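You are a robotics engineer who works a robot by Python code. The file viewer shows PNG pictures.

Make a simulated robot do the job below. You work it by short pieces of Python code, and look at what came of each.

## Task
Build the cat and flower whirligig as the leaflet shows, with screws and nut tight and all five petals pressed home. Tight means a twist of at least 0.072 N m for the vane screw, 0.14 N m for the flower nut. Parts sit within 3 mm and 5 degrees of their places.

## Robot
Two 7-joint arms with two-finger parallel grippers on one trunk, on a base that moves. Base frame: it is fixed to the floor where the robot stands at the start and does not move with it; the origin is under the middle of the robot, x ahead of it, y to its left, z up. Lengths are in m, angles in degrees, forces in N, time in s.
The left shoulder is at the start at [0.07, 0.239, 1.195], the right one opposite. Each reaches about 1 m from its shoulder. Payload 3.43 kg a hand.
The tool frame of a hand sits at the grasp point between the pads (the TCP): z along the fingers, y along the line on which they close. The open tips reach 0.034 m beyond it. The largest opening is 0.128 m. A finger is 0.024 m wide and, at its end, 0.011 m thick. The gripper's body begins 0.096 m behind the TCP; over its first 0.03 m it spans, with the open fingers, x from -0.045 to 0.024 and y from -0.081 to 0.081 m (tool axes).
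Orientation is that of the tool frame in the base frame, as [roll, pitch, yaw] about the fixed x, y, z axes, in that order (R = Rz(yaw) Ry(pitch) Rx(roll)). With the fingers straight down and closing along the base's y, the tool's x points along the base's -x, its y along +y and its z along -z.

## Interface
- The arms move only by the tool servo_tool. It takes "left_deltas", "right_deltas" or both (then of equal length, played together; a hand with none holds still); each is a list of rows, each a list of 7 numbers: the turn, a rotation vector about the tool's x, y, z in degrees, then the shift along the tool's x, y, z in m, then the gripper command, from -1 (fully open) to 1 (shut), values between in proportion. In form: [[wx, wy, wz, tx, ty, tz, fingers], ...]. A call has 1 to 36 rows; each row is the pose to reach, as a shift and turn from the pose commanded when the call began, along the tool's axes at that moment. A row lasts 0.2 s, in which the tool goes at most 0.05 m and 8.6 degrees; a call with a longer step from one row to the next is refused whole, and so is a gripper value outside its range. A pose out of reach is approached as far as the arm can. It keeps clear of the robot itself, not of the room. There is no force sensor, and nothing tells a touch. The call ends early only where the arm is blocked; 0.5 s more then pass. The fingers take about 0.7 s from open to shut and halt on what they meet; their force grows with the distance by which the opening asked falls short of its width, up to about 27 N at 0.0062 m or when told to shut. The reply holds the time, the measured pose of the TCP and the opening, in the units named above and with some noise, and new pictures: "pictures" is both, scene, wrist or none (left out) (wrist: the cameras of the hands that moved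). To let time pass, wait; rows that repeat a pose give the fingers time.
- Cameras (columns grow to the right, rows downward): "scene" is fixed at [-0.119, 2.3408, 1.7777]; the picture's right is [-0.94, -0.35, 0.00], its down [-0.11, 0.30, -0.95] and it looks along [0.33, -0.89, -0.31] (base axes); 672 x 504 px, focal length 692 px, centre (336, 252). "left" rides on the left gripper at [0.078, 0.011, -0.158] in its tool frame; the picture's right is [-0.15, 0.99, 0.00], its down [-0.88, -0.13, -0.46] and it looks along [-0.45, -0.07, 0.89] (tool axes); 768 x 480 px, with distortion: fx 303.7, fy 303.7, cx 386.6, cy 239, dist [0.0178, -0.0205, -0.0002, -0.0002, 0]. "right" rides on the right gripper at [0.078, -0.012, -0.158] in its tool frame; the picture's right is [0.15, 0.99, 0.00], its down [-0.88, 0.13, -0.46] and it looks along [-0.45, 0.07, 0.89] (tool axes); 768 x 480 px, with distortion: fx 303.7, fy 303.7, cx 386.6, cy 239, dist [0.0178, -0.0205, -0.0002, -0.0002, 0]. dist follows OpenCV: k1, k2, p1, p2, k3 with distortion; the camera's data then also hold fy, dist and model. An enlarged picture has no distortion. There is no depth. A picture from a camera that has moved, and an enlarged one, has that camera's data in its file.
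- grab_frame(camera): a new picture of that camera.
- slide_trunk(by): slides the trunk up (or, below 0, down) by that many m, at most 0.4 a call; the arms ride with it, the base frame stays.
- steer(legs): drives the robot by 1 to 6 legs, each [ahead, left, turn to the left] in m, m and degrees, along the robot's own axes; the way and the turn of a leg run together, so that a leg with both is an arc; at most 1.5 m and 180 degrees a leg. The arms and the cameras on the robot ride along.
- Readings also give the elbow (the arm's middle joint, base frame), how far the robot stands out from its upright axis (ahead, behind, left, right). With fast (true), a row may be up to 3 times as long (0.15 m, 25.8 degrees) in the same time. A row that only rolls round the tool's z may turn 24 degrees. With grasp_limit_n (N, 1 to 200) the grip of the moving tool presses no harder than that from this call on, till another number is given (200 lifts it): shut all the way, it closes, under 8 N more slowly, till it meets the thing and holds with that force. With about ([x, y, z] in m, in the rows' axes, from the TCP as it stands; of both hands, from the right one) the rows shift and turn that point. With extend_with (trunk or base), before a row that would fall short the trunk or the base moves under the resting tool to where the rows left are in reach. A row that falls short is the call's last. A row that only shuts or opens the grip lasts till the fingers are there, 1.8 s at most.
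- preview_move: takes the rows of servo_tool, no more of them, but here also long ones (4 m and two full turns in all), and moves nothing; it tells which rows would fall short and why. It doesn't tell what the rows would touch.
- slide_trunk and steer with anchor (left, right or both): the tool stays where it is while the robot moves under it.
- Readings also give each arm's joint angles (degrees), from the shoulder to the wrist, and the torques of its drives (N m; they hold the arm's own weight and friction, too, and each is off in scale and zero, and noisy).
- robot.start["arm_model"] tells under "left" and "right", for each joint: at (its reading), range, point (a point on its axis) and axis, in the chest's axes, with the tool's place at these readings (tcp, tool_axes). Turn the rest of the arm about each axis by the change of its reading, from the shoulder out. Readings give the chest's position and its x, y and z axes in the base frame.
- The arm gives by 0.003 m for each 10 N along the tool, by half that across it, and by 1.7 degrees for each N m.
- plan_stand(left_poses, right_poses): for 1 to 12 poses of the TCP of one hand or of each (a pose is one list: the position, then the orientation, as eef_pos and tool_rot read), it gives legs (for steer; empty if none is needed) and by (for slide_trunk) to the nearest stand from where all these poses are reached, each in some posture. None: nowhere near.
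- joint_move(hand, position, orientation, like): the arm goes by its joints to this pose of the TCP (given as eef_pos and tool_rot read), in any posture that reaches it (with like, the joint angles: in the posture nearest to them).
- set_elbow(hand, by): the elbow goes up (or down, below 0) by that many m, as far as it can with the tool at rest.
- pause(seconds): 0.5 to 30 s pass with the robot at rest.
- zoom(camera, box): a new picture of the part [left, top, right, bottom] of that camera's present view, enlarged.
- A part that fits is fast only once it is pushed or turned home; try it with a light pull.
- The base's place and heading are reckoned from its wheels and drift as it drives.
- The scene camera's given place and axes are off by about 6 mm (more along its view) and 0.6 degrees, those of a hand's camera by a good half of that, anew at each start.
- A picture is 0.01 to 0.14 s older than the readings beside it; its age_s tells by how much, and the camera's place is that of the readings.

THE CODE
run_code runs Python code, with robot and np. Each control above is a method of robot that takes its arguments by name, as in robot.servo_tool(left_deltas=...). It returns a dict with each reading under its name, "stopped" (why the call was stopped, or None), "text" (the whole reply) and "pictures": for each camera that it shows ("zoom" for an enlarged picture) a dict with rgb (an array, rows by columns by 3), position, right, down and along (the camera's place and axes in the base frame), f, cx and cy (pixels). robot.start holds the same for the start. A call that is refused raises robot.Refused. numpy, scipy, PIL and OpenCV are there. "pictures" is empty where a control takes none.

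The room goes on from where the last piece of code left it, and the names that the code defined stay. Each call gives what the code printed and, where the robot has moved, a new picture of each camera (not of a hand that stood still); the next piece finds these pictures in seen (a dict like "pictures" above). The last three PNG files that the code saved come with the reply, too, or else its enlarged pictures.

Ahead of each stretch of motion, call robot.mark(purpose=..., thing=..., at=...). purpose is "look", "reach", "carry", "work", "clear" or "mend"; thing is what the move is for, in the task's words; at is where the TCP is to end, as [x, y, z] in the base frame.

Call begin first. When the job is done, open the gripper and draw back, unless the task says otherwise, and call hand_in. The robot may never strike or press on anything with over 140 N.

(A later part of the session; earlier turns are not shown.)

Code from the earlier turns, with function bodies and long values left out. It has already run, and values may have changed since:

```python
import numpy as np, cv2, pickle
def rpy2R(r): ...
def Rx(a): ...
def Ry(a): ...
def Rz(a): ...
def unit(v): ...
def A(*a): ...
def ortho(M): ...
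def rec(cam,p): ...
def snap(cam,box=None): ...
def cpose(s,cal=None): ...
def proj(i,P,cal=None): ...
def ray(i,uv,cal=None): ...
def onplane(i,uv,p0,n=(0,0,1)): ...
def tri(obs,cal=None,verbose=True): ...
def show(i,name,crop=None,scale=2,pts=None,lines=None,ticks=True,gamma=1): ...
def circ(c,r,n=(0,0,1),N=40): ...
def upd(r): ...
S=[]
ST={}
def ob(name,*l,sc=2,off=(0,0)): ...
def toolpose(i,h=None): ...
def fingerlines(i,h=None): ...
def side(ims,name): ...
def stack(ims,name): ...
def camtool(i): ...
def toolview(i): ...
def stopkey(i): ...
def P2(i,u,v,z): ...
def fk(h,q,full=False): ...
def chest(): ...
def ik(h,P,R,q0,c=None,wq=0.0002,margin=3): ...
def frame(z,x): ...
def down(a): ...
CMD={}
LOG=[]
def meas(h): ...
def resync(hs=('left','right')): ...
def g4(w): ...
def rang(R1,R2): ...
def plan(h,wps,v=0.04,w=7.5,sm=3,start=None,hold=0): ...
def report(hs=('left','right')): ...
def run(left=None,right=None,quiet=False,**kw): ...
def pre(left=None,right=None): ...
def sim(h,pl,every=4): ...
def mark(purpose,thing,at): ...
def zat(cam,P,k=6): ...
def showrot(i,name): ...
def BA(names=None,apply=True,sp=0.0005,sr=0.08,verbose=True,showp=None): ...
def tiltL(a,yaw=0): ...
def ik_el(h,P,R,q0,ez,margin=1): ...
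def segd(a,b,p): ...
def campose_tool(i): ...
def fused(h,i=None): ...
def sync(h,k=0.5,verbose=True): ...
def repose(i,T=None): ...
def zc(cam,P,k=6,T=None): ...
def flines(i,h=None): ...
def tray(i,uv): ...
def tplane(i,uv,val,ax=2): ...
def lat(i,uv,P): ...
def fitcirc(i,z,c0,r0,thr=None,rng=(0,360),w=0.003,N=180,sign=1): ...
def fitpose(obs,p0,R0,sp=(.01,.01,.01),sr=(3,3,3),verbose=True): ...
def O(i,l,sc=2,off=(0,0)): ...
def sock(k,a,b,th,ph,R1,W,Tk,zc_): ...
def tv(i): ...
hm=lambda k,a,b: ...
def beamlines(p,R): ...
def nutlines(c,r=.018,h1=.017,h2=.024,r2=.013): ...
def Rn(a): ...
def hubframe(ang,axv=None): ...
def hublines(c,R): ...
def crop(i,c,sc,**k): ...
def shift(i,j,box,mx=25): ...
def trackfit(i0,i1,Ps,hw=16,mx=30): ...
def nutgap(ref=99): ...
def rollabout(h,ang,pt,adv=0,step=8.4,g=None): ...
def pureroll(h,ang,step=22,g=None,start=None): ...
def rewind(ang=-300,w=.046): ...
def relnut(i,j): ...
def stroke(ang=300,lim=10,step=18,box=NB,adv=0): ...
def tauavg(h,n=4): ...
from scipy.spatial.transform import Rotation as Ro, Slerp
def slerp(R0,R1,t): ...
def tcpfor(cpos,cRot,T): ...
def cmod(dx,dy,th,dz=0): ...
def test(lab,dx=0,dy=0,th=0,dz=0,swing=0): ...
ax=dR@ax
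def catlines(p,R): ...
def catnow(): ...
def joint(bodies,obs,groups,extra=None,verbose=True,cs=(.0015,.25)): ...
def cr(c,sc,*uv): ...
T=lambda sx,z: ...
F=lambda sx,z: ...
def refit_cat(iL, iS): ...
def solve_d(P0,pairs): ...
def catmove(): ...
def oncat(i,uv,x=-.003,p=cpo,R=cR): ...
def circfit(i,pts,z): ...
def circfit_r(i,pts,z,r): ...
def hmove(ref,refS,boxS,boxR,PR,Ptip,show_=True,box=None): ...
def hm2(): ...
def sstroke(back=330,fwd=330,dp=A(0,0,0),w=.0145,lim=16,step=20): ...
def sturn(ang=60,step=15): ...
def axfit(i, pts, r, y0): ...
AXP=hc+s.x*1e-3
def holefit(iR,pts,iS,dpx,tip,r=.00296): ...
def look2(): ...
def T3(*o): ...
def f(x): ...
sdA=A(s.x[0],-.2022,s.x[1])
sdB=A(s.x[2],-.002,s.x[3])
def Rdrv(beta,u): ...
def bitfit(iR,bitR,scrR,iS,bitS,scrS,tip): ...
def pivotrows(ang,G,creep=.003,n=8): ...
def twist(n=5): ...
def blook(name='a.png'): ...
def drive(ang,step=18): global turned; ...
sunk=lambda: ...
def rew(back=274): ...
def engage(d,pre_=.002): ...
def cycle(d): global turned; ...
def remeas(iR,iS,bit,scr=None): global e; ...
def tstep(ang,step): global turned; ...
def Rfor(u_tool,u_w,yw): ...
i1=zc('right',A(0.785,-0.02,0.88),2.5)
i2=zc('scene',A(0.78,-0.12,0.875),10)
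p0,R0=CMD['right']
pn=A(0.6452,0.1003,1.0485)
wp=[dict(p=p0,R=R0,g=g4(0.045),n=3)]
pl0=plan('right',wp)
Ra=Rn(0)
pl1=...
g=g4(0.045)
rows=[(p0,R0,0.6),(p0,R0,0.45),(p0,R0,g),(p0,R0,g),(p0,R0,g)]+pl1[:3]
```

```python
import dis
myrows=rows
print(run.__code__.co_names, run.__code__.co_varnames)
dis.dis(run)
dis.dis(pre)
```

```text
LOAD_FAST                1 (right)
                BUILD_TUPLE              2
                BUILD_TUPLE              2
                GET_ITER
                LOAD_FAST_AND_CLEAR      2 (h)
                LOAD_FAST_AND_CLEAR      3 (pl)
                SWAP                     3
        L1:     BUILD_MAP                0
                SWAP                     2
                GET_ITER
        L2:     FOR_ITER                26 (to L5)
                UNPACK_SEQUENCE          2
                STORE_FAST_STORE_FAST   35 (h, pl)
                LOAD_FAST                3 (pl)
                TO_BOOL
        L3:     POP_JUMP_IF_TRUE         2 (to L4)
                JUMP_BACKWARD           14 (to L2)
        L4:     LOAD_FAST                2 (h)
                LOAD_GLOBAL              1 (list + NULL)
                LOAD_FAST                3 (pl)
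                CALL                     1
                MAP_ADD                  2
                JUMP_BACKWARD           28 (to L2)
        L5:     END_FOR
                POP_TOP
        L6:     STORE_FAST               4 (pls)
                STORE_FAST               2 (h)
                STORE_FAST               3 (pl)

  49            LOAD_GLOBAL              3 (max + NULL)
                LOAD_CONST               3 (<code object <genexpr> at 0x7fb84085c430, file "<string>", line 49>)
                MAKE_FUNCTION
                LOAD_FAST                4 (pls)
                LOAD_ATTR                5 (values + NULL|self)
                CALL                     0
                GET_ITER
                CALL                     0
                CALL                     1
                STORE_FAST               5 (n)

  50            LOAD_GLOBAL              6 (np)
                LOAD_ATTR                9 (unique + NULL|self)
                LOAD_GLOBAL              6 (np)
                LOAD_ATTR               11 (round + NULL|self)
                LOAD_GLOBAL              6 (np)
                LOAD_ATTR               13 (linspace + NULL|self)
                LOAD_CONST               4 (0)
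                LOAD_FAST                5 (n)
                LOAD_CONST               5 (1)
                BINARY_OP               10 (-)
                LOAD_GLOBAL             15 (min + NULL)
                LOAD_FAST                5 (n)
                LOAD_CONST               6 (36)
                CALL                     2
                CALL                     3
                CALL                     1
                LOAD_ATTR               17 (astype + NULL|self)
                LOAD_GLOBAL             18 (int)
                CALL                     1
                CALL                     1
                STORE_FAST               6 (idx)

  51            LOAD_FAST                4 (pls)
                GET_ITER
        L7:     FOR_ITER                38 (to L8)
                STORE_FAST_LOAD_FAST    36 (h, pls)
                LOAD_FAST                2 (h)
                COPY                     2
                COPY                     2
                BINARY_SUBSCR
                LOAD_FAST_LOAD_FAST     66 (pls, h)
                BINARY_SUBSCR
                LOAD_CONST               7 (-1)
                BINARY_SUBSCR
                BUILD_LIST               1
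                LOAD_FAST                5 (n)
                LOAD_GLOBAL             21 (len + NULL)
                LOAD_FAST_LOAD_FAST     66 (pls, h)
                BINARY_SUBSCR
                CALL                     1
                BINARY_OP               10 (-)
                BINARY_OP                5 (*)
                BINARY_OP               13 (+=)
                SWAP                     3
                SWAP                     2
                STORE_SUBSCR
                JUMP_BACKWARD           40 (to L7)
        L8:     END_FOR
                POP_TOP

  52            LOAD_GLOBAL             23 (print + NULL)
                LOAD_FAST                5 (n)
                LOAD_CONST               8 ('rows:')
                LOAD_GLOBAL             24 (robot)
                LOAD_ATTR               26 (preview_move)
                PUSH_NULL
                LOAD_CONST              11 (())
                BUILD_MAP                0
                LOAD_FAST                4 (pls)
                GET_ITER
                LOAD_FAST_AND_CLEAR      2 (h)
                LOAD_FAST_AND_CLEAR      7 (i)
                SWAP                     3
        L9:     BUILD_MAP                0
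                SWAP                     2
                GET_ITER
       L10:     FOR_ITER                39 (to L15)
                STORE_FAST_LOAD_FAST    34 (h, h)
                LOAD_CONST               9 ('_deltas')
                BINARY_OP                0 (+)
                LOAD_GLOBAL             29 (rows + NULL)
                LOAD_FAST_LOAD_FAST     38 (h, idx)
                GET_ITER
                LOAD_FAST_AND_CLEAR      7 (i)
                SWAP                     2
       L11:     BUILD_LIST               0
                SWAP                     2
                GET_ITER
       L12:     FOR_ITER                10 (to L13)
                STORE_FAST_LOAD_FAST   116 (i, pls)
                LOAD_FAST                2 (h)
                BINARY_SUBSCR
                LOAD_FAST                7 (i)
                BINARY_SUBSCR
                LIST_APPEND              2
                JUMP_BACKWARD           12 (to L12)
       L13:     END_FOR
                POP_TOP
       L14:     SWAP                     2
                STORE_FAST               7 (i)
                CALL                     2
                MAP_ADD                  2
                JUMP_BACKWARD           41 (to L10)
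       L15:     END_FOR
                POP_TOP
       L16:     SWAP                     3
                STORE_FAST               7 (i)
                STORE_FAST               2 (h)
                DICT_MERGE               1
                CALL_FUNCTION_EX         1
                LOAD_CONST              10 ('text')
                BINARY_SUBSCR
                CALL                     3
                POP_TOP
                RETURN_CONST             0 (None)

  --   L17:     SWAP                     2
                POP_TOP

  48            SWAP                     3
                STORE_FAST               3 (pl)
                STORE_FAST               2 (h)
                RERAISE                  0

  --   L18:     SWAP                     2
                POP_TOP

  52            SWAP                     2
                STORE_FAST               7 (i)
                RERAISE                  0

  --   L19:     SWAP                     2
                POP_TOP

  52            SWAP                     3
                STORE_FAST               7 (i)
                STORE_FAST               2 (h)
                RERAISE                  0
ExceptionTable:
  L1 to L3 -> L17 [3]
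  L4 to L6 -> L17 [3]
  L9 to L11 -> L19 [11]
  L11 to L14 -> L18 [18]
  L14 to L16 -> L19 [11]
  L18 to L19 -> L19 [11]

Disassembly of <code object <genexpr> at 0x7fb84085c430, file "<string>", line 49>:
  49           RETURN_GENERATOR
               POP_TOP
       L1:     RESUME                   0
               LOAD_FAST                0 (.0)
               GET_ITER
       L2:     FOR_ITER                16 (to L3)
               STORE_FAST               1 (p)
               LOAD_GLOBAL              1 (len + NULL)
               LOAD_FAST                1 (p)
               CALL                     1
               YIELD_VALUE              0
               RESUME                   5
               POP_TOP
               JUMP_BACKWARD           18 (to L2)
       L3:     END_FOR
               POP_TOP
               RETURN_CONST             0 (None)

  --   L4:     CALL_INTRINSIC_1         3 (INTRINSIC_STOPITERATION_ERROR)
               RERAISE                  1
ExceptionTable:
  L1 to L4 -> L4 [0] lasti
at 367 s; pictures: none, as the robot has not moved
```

```python
def cdis(f):
    out=[]
    for ins in dis.get_instructions(f):
        if ins.opname in('SWAP','POP_TOP','END_FOR','GET_ITER','RESUME','PUSH_NULL','COPY','RERAISE','LOAD_FAST_AND_CLEAR','TO_BOOL'): continue
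        a=ins.argrepr if ins.argrepr else ins.opname.lower()
        if ins.opname.startswith('STORE'): a='=>'+a
        if ins.opname=='CALL': a='call%d'%ins.arg
        out.append(a[:30])
    print(' '.join(out))
cdis(run); print(); cdis(sync)
```

```text
'left' left build_tuple 'right' right build_tuple build_tuple build_map to L3 unpack_sequence =>h, pl pl to L2 to L1 h list + NULL pl call1 map_add to L1 =>pls =>h =>pl max + NULL <code object <genexpr> at 0x7f make_function pls values + NULL|self call0 call0 call1 =>n pls to L5 =>h, pls h binary_subscr pls, h binary_subscr -1 binary_subscr build_list n len + NULL pls, h binary_subscr call1 - * += =>store_subscr to L4 range + NULL 0 n 36 call3 extended_arg to L16 =>a pls build_map to L8 =>h, h '_deltas' + rows + NULL h, pls h binary_subscr a, a 36 + binary_slice call2 map_add to L7 =>args =>h robot servo_tool () 'pictures' 'none' build_map args dict_merge kw dict_merge call_function_ex =>r upd + NULL r call1 pls to L10 =>h pls, h binary_subscr min + NULL a 36 + n call2 1 - binary_subscr unpack_sequence =>p, R =>g, p R build_tuple CMD h =>store_subscr g GR h =>store_subscr to L9 LOG append + NULL|self ST items + NULL|self call0 build_map to L12 unpack_sequence =>k, v k, v map_add to L11 =>v =>k CMD build_map to L14 =>h, h CMD h binary_subscr map_add to L13 =>h build_tuple call1 r 'stopped' binary_subscr to L15 to L6 print + NULL 'STOPPED' r 'stopped' binary_subscr call2 print + NULL r 'text' binary_subscr call1 to L17 quiet to L18 print + NULL 't' ST 't' binary_subscr 'rows' n 'chest' ST 'chest position' binary_subscr call6 report + NULL list + NULL pls call1 call1 r return_value =>pl =>h =>h =>v =>k =>h

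fused + NULL h call1 unpack_sequence =>p, R CMD h binary_subscr unpack_sequence =>pc, Rc Rot from_matrix + NULL|self R, Rc T @ call1 as_rotvec + NULL|self call0 =>d verbose to L1 print + NULL 'sync' h np round + NULL|self p, pc - 1000 * 2 call2 np round + NULL|self np degrees + NULL|self d call1 2 call2 call4 pc, k p, pc - * + Rot from_rotvec + NULL|self k, d * call1 as_matrix + NULL|self call0 Rc @ build_tuple CMD h =>store_subscr None
at 367 s; pictures: none, as the robot has not moved
```

```python
def rows(h,pl):
    pc,Rc=CMD[h]; out=[]; prev=np.zeros(3)
    for p,R,g in pl:
        w=Ro.from_matrix(Rc.T@R).as_rotvec(degrees=True); n=np.linalg.norm(w)
        if n>1e-6:
            c=[w*(n+360*k)/n for k in(-1,0,1)]; w=min(c,key=lambda x:np.linalg.norm(x-prev))
        prev=w; out.append([float(x) for x in np.r_[w,Rc.T@(p-pc),np.clip(g,-1,1)]])
    return out
print(np.round(rows('right',myrows),4))
pre(None,myrows)
mark('clear','screwdriver',p0+A(0,0,0.045))
r=run(None,myrows,quiet=True)
print(meas('right')[0],ST['right_finger_gap'])
i1=zc('right',A(0.785,-0.04,0.88),2.5); i2=zc('scene',A(0.78,-0.12,0.875),10)
side([show(i1,None,scale=1.2,lines=[[sdA,sdB]]),show(i2,None,scale=1.2,lines=[[sdA,sdB]])],'a.png')
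```

```text
[[ 0.      0.      0.      0.      0.      0.      0.6   ]
 [ 0.      0.      0.      0.      0.      0.      0.45  ]
 [ 0.      0.      0.      0.      0.      0.      0.2969]
 [ 0.      0.      0.      0.      0.      0.      0.2969]
 [ 0.      0.      0.      0.      0.      0.      0.2969]
 [-0.      0.      0.     -0.0024 -0.     -0.0027  0.2969]
 [-0.      0.      0.     -0.0082 -0.     -0.0093  0.2969]
 [ 0.0046  0.5239 -0.0126 -0.0183 -0.0006 -0.0209  0.2961]]
8 rows: every row is in reach
[ 0.7845 -0.0147  0.9278] 0.0451
at 369 s; pictures: scene, right, a.png
```

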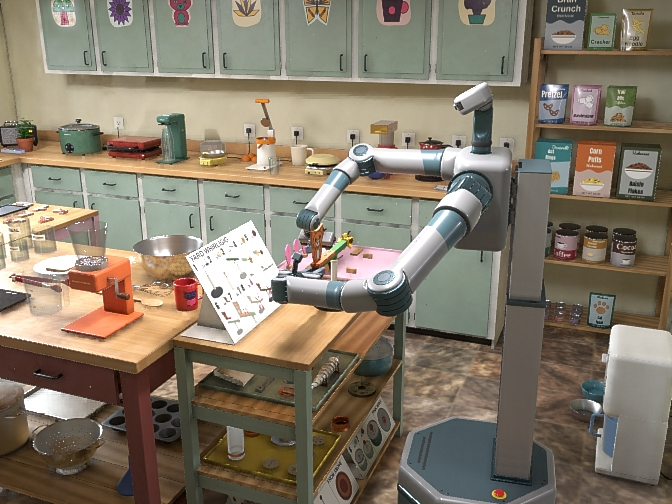

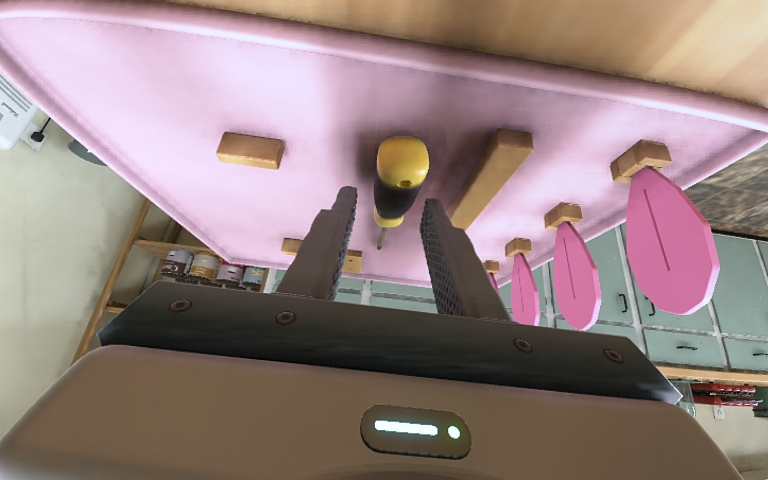

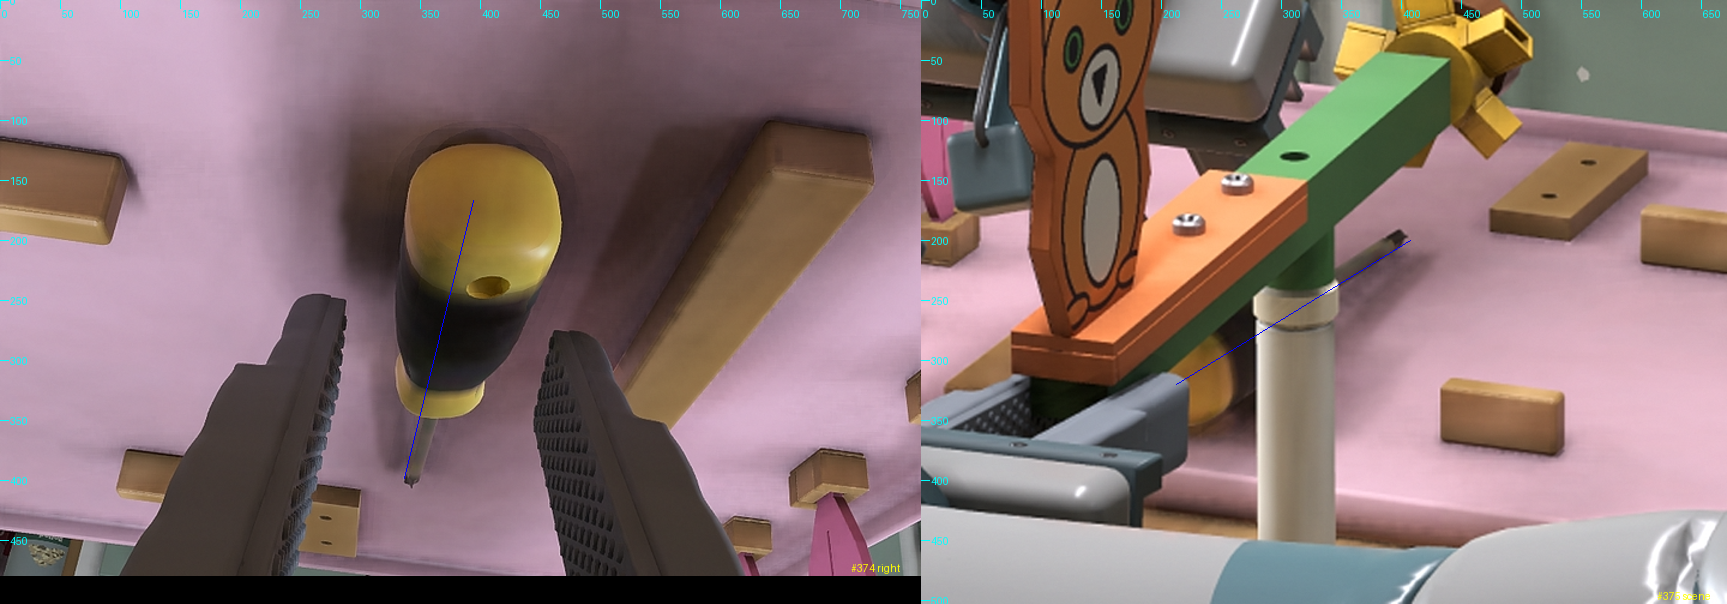

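```python
iP1=zc('right',A(0.929,0.005,0.92),2.2); iP2=zc('right',A(0.928,-0.12,0.92),3.0); print(iP1,iP2)
p0,R0=CMD['right']
pl=plan('right',[dict(p=p0+A(0,0,0.02),R=R0,g=g4(0.045),v=0.02),dict(p=A(0.74,-0.01,1.02),R=slerp(R0,Ra,0.4),g=g4(0.05)),dict(p=A(0.66,0.03,1.05),R=slerp(R0,Ra,0.9),g=g4(0.05)),dict(p=pn-ax*0.025,R=Ra,g=g4(0.05),v=0.02)])
pre(None,pl)
mark('reach','flower nut',pn)
r=run(None,pl,quiet=True)
print(meas('right')[0])
i1=zc('right',A(0.645,0.126,1.0488),5); i2=zc('scene',A(0.645,0.13,1.048),14)
p,R=CMD['right']
L=[circ(AXP-ax*0.0018,0.018,ax),circ(AXP-ax*0.016,0.018,ax)]
side([show(i1,None,scale=1.2,lines=L),show(i2,None,scale=1.2,lines=L)],'a.png')
side([show(iP1,None,scale=1.25),show(iP2,None,scale=1.25)],'b.png')
```

```text
376 377
23 rows: every row is in reach
[0.6475 0.0764 1.0478]
at 375 s; pictures: scene, right, a.png, b.png
```

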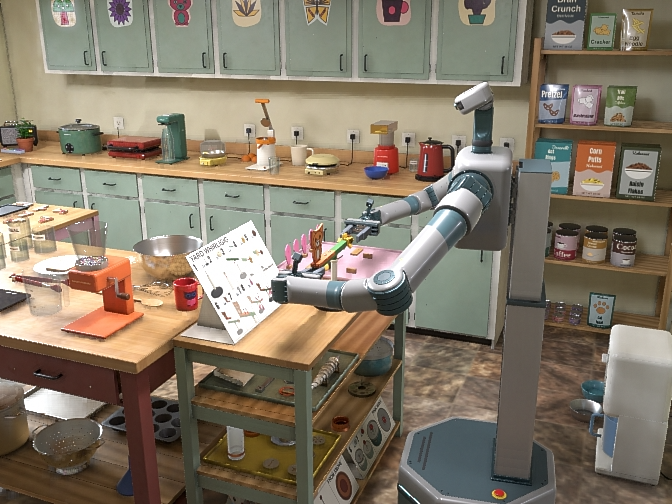

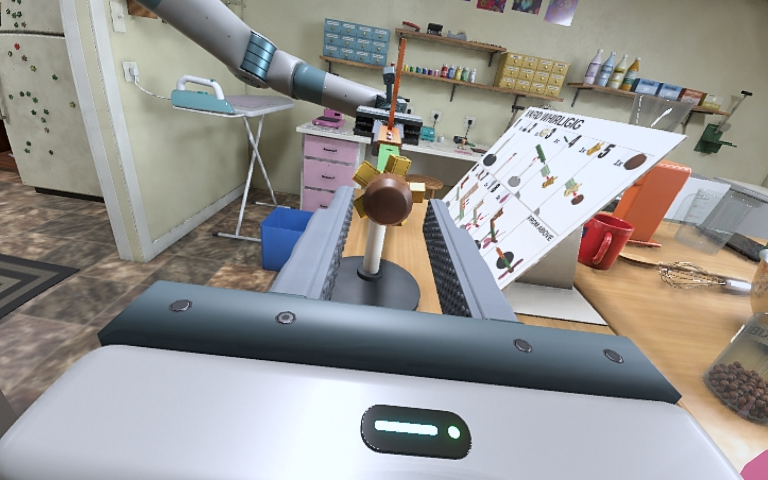

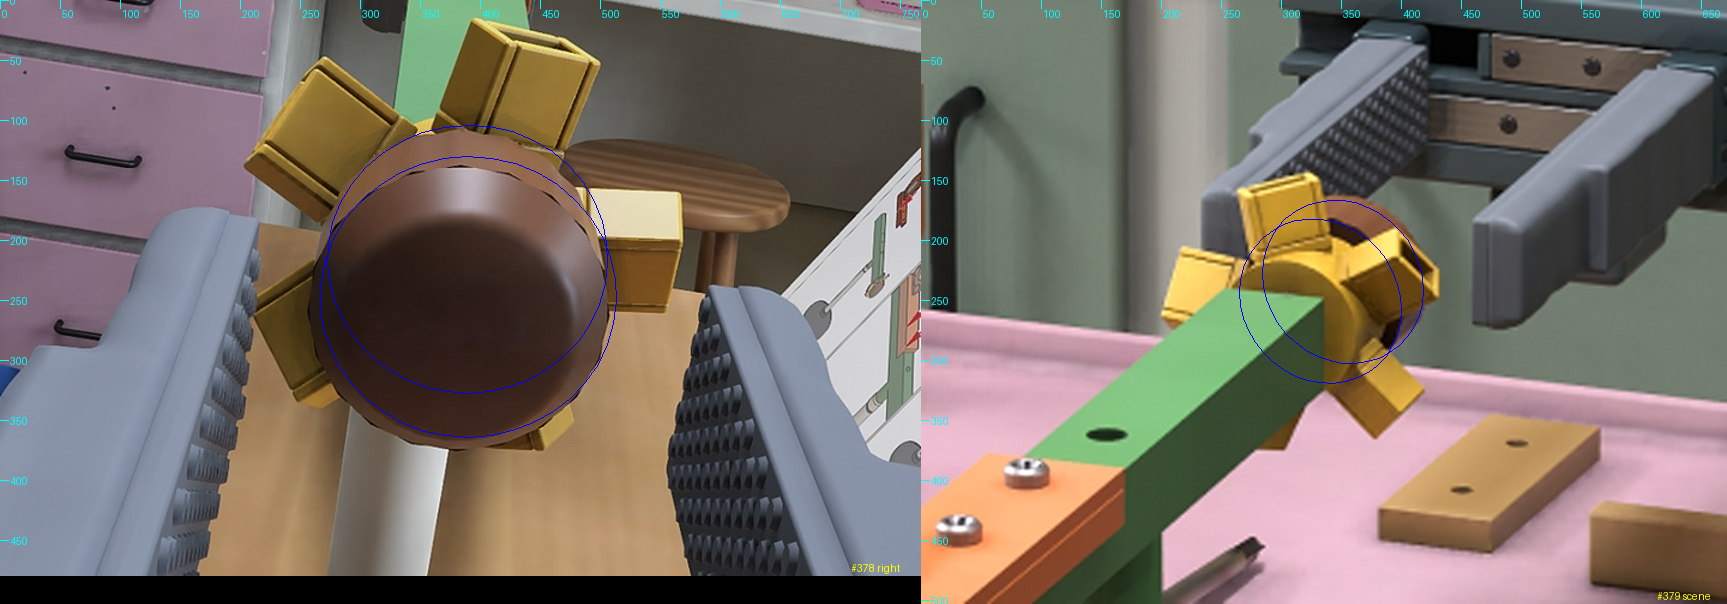

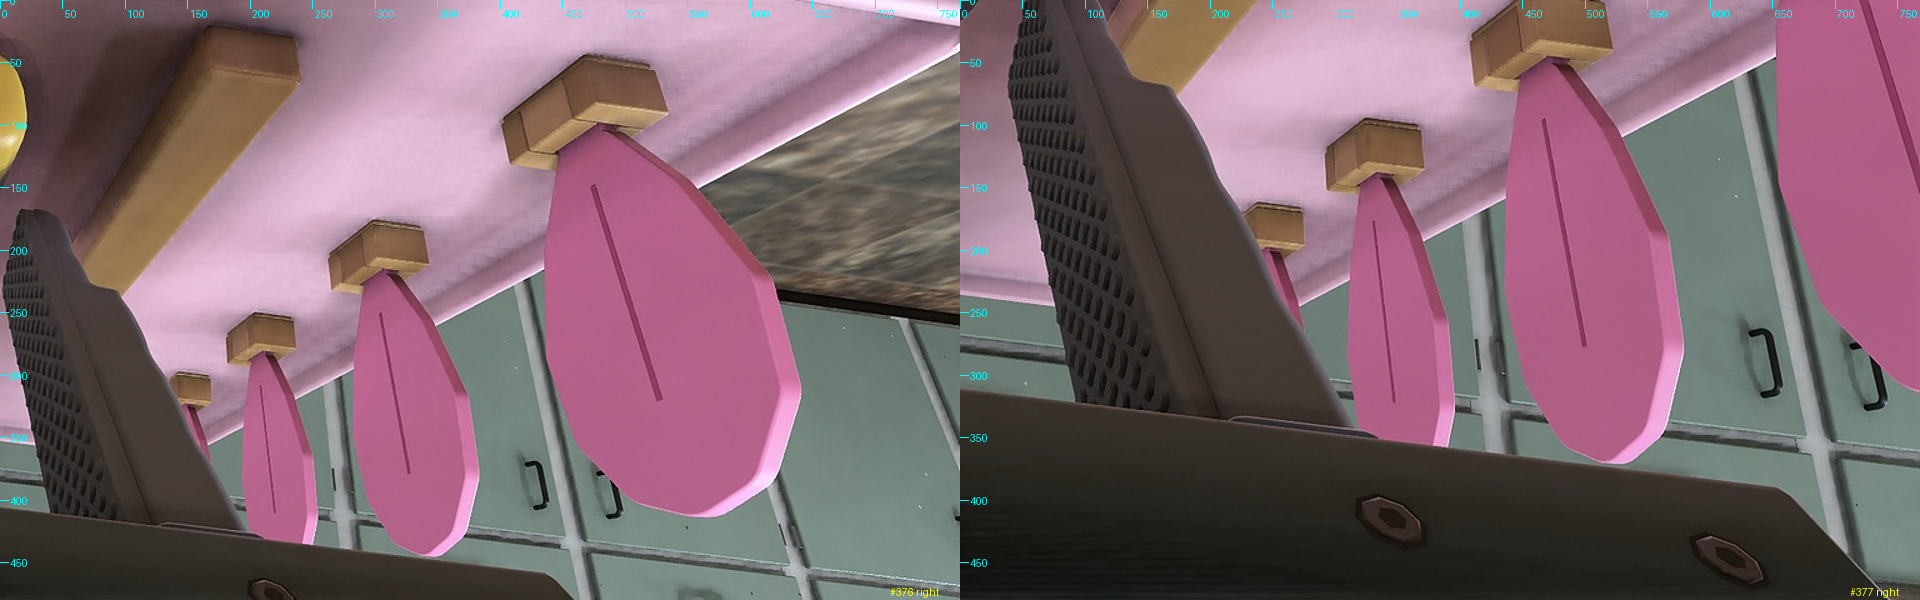

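```python
print(tplane(378,(214,186),0.0336),tplane(378,(591,239),0.0336))
for z in (0.044,0.046,0.048):
    a=tplane(378,(257,258),z); b=tplane(378,(508,258),z); c=tplane(378,(383,137),z); d=tplane(378,(383,375),z)
    print(z,a,b,c,d)
iS=[zc('scene',A(0.929,y,0.915),16) for y in(0.005,-0.07,-0.146,-0.221,-0.296)]
print(iS)
side([show(i,None,crop=(200,0,470,504),scale=1.45) for i in iS],'a.png')
show(378,'b.png',scale=2)
```

```text
[ 0.0113 -0.0256  0.0336] [0.0115 0.0255 0.0336]
0.044 [-0.0019 -0.0191  0.044 ] [0.0035 0.0164 0.044 ] [ 0.0183 -0.0039  0.044 ] [-0.0175  0.0015  0.044 ]
0.046 [-0.0027 -0.0192  0.046 ] [0.0028 0.0167 0.046 ] [ 0.0177 -0.0039  0.046 ] [-0.0184  0.0017  0.046 ]
0.048 [-0.0035 -0.0193  0.048 ] [0.0021 0.017  0.048 ] [ 0.0172 -0.0038  0.048 ] [-0.0193  0.0018  0.048 ]
[380, 381, 382, 383, 384]
at 375 s; pictures: a.png, b.png
```

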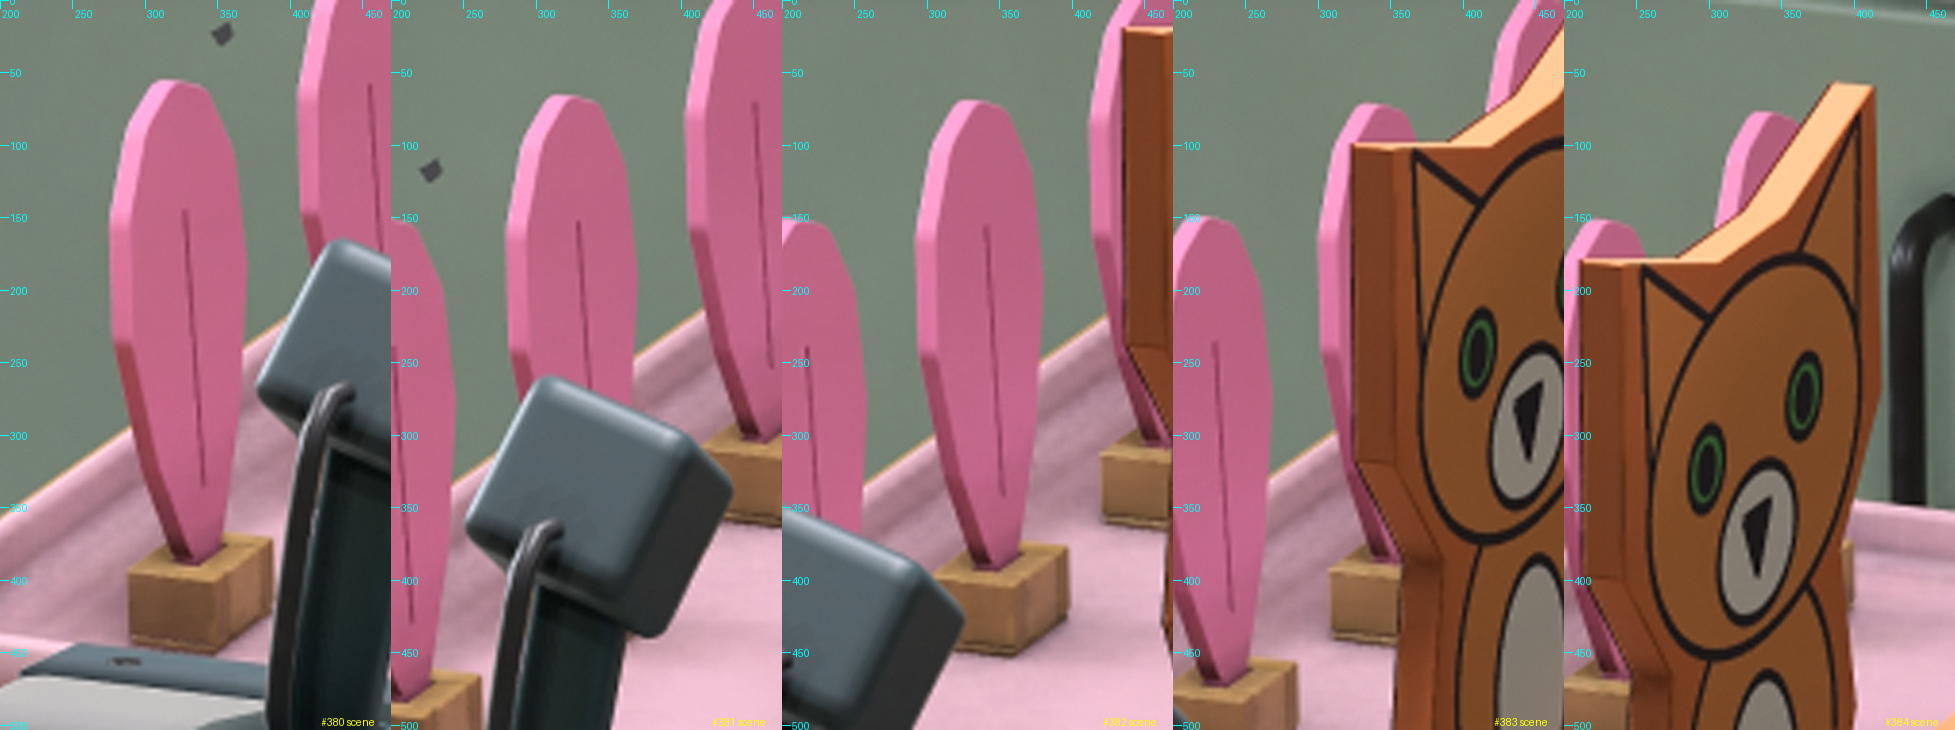

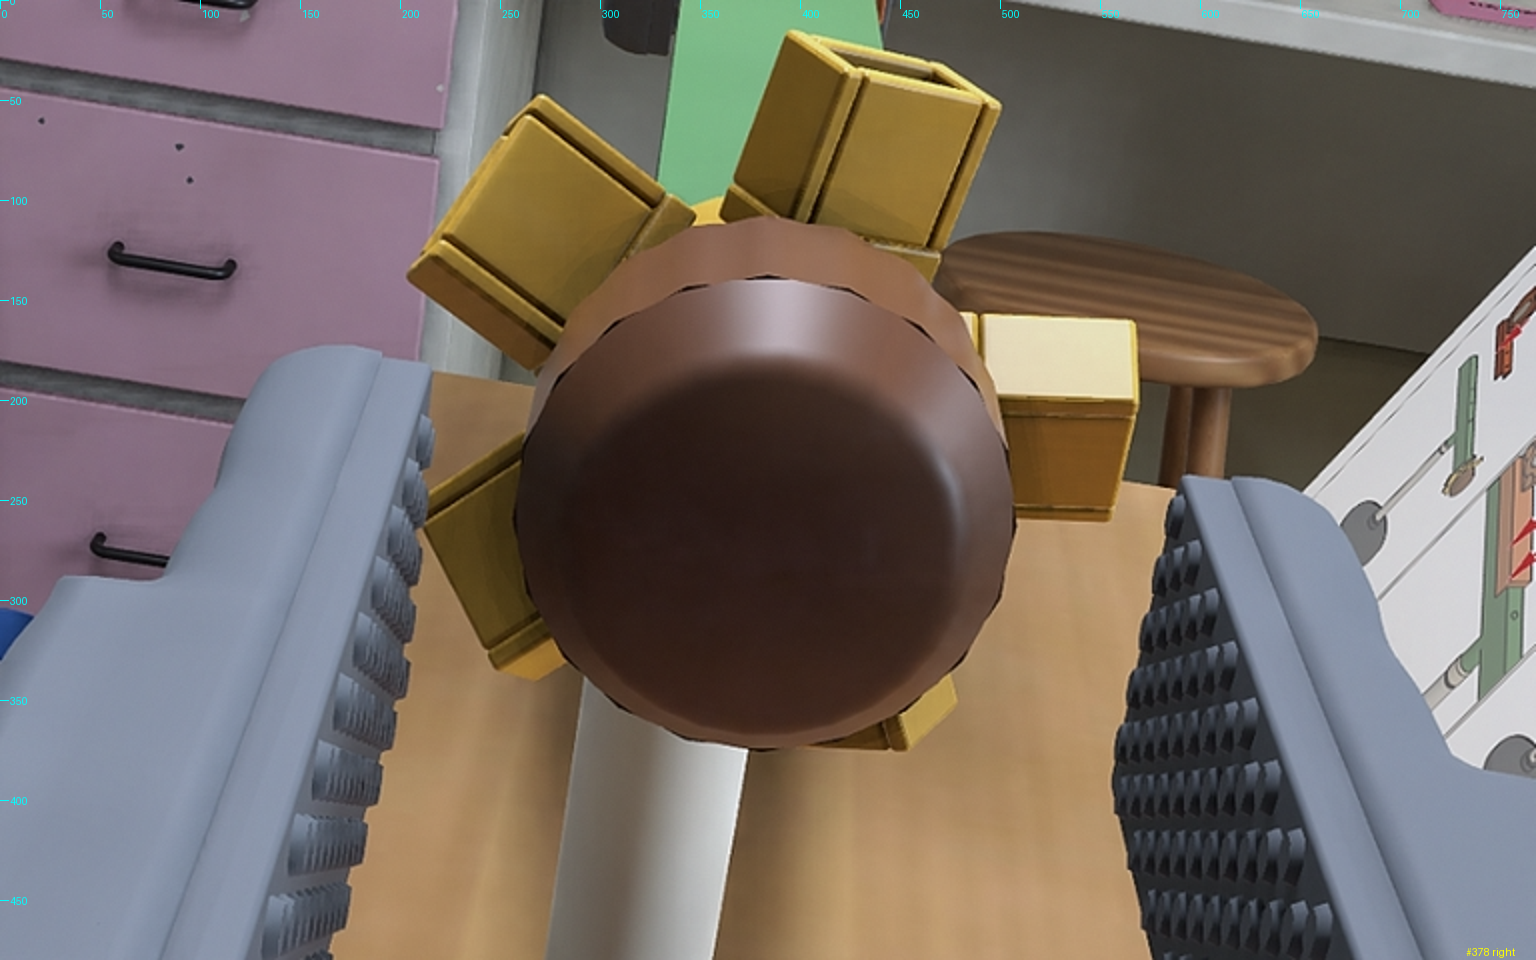

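```python
p,R=CMD['right']; pg=p+R@A(0,-0.0012,0.025)
pl=plan('right',[dict(p=pg,R=R,g=g4(0.044),v=0.015)])
pl+= [(pg,R,1.0)]*2
r=run(None,pl,quiet=True)
print(meas('right')[0],ST['right_finger_gap'],ST['right_joint torques'],ST['left_joint torques'])
iN0=zc('right',A(0.645,0.122,1.0488),5); i2=zc('scene',A(0.645,0.13,1.048),14)
side([show(iN0,None,scale=1.2),show(i2,None,scale=1.2)],'a.png'); print(shift(379,i2,(100,300,260,440)))
```

```text
[0.6431 0.0993 1.0483] 0.0346 [16.87, 8.57, 7.11, 6.2, 0.64, 0.77, 0.11] [15.11, 10.06, 7.6, 5.16, 1.34, -0.14, 0.12]
(array([0.6001, 0.2684]), 1.0)
at 377 s; pictures: scene, right, a.png
```

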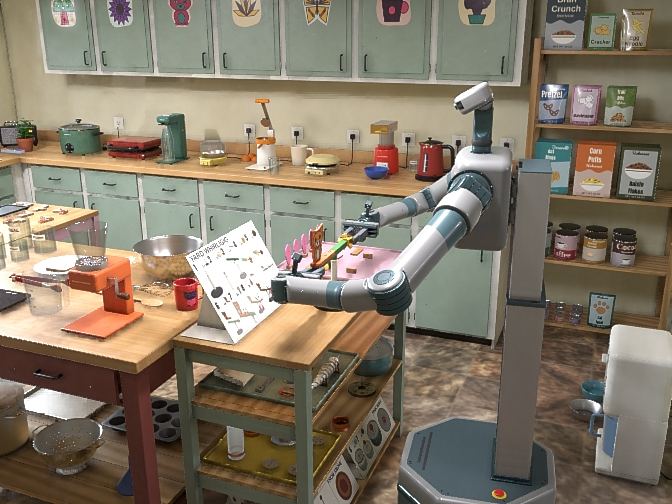

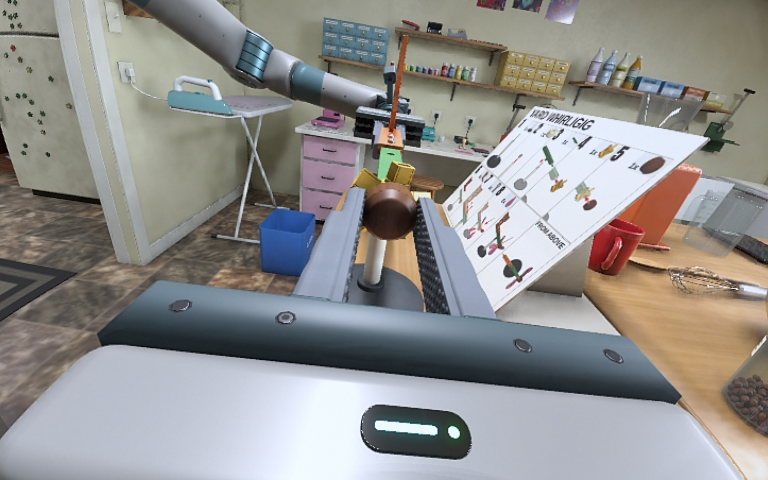

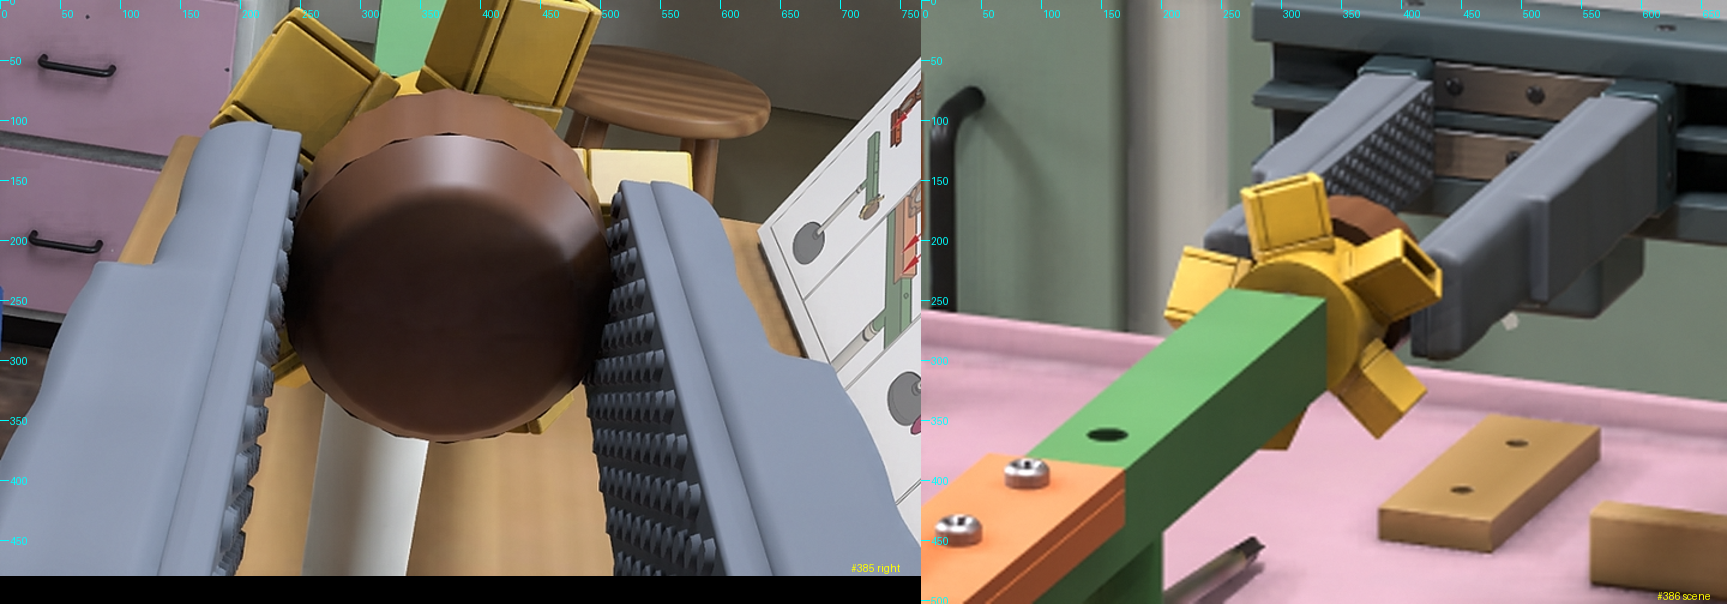

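```python
mark('work','flower nut',pg)
p,R=CMD['right']
pl=[(p,R@Rz(a),1.0) for a in (2,5,8,11,14,16)]
r=run(None,pl,quiet=True)
print(ST['right_finger_gap'],ST['right_joint torques'][6],ST['left_joint torques'][6])
T,rot=tauavg('right',3); print(T[:,6],rot.mean(0))
iN1=zc('right',A(0.645,0.122,1.0488),5); i2=zc('scene',A(0.645,0.13,1.048),14)
side([show(iN1,None,scale=1.2),show(i2,None,scale=1.2)],'a.png'); print(shift(379,i2,(100,300,260,440)))
```

```text
0.0341 0.5 0.14
[0.5  0.48 0.57] [-0.2033  0.1263 -0.7998]
(array([-1.3981, -0.1611]), 0.99)
at 380 s; pictures: scene, right, left, a.png
```

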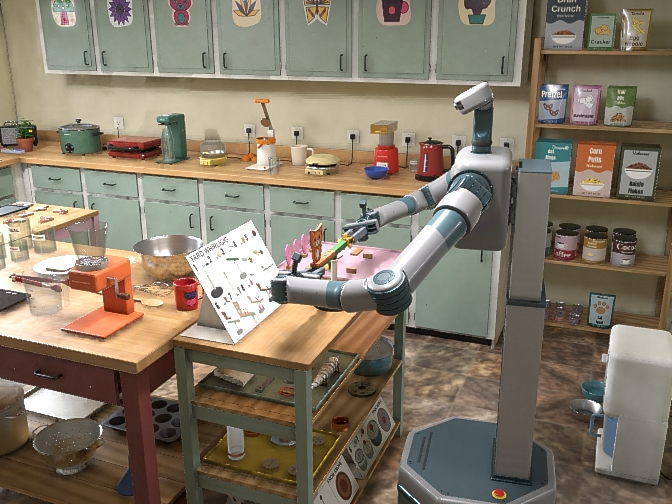

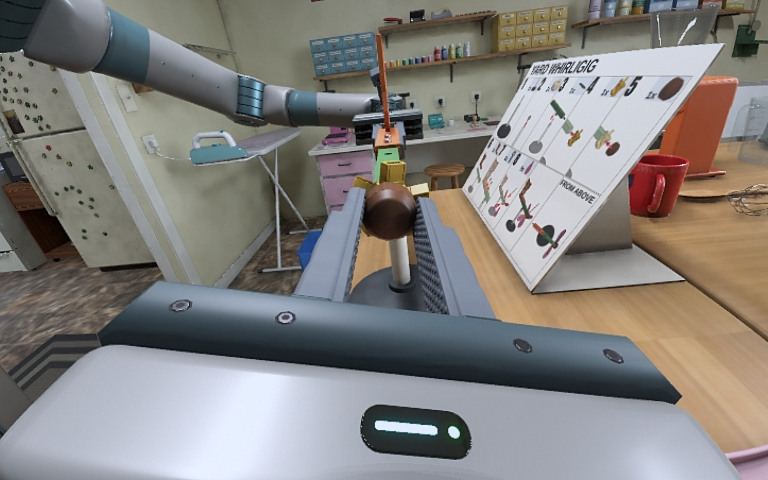

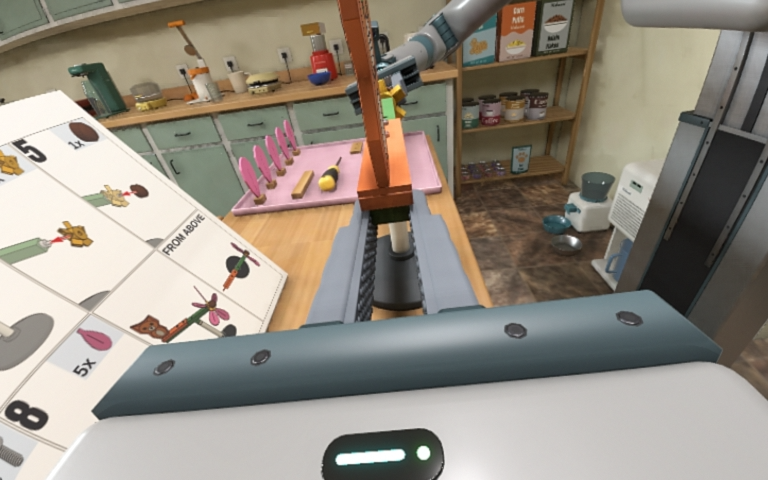

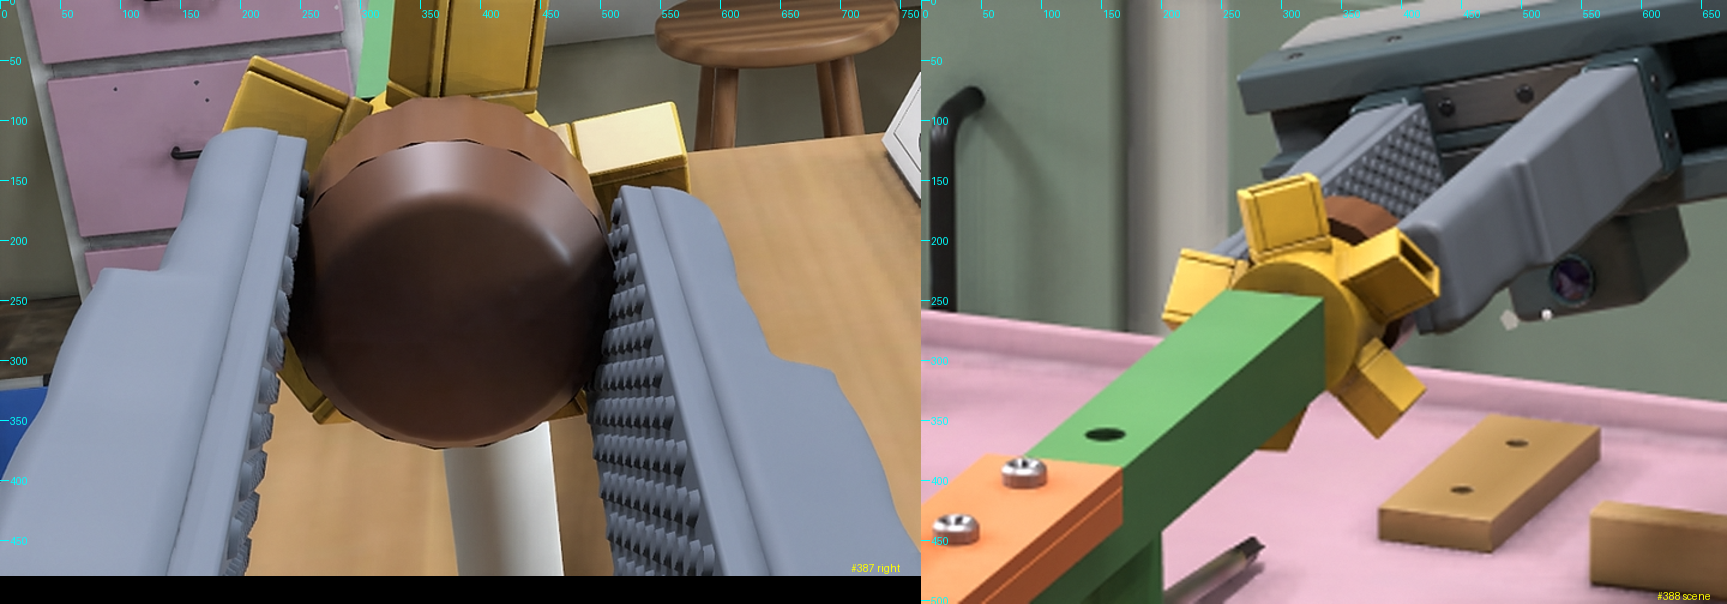

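```python
iL=zc('left',A(0.929,-0.1,0.915),6); print(iL)
side([crop(376,(380,30,680,430),2.5),crop(368,(360,10,680,480),2.2)],'a.png')
side([show(53,None,scale=1.25),show(92,None,scale=1.25)],'b.png')
side([show(iL,None,scale=1.25),show(187,None,scale=1.25)],'c.png')
for i in (53,92,93,94,187,188,189,253,254,275): print(i,S[i]['cam'],round(S[i]['f']),np.round(S[i]['pos'],3),[np.round(proj(i,A(0.929,y,0.92))) for y in(0.005,-0.07,-0.146,-0.221,-0.296)])
```

```text
389
53 right 1405 [ 0.671 -0.077  1.143] [array([1077., -858.]), array([ 669., -228.]), array([372., 231.]), array([150., 573.]), array([-23., 841.])]
92 right 1551 [ 0.799 -0.23   1.124] [array([1695.,  428.]), array([1263.,  372.]), array([809., 312.]), array([342., 252.]), array([-142.,  189.])]
93 right 1145 [ 0.799 -0.23   1.124] [array([536., 242.]), array([217., 201.]), array([-119.,  157.]), array([-463.,  112.]), array([-821.,   66.])]
94 right 1583 [ 0.799 -0.23   1.124] [array([2221.,  515.]), array([1780.,  458.]), array([1316.,  397.]), array([840., 335.]), array([346., 271.])]
187 right 956 [ 0.732 -0.173  1.087] [array([ 2205., -2405.]), array([ 1361., -1157.]), array([ 892., -464.]), array([601., -34.]), array([400., 264.])]
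188 right 942 [ 0.732 -0.173  1.087] [array([ 2092., -2068.]), array([1260., -838.]), array([ 799., -156.]), array([512., 268.]), array([313., 561.])]
189 right 860 [ 0.732 -0.173  1.087] [array([ 1911., -1481.]), array([1151., -358.]), array([729., 265.]), array([467., 652.]), array([286., 920.])]
253 right 861 [ 0.732 -0.213  1.089] [array([ 2639., -3025.]), array([ 1525., -1369.]), array([ 971., -545.]), array([646., -62.]), array([431., 259.])]
254 right 839 [ 0.732 -0.213  1.089] [array([ 2570., -2626.]), array([ 1486., -1013.]), array([ 946., -210.]), array([630., 260.]), array([420., 573.])]
275 right 304 [0.78  0.149 1.018] [array([644., 205.]), array([566., 250.]), array([521., 276.]), array([492., 292.]), array([473., 303.])]
at 380 s; pictures: a.png, b.png, c.png
```

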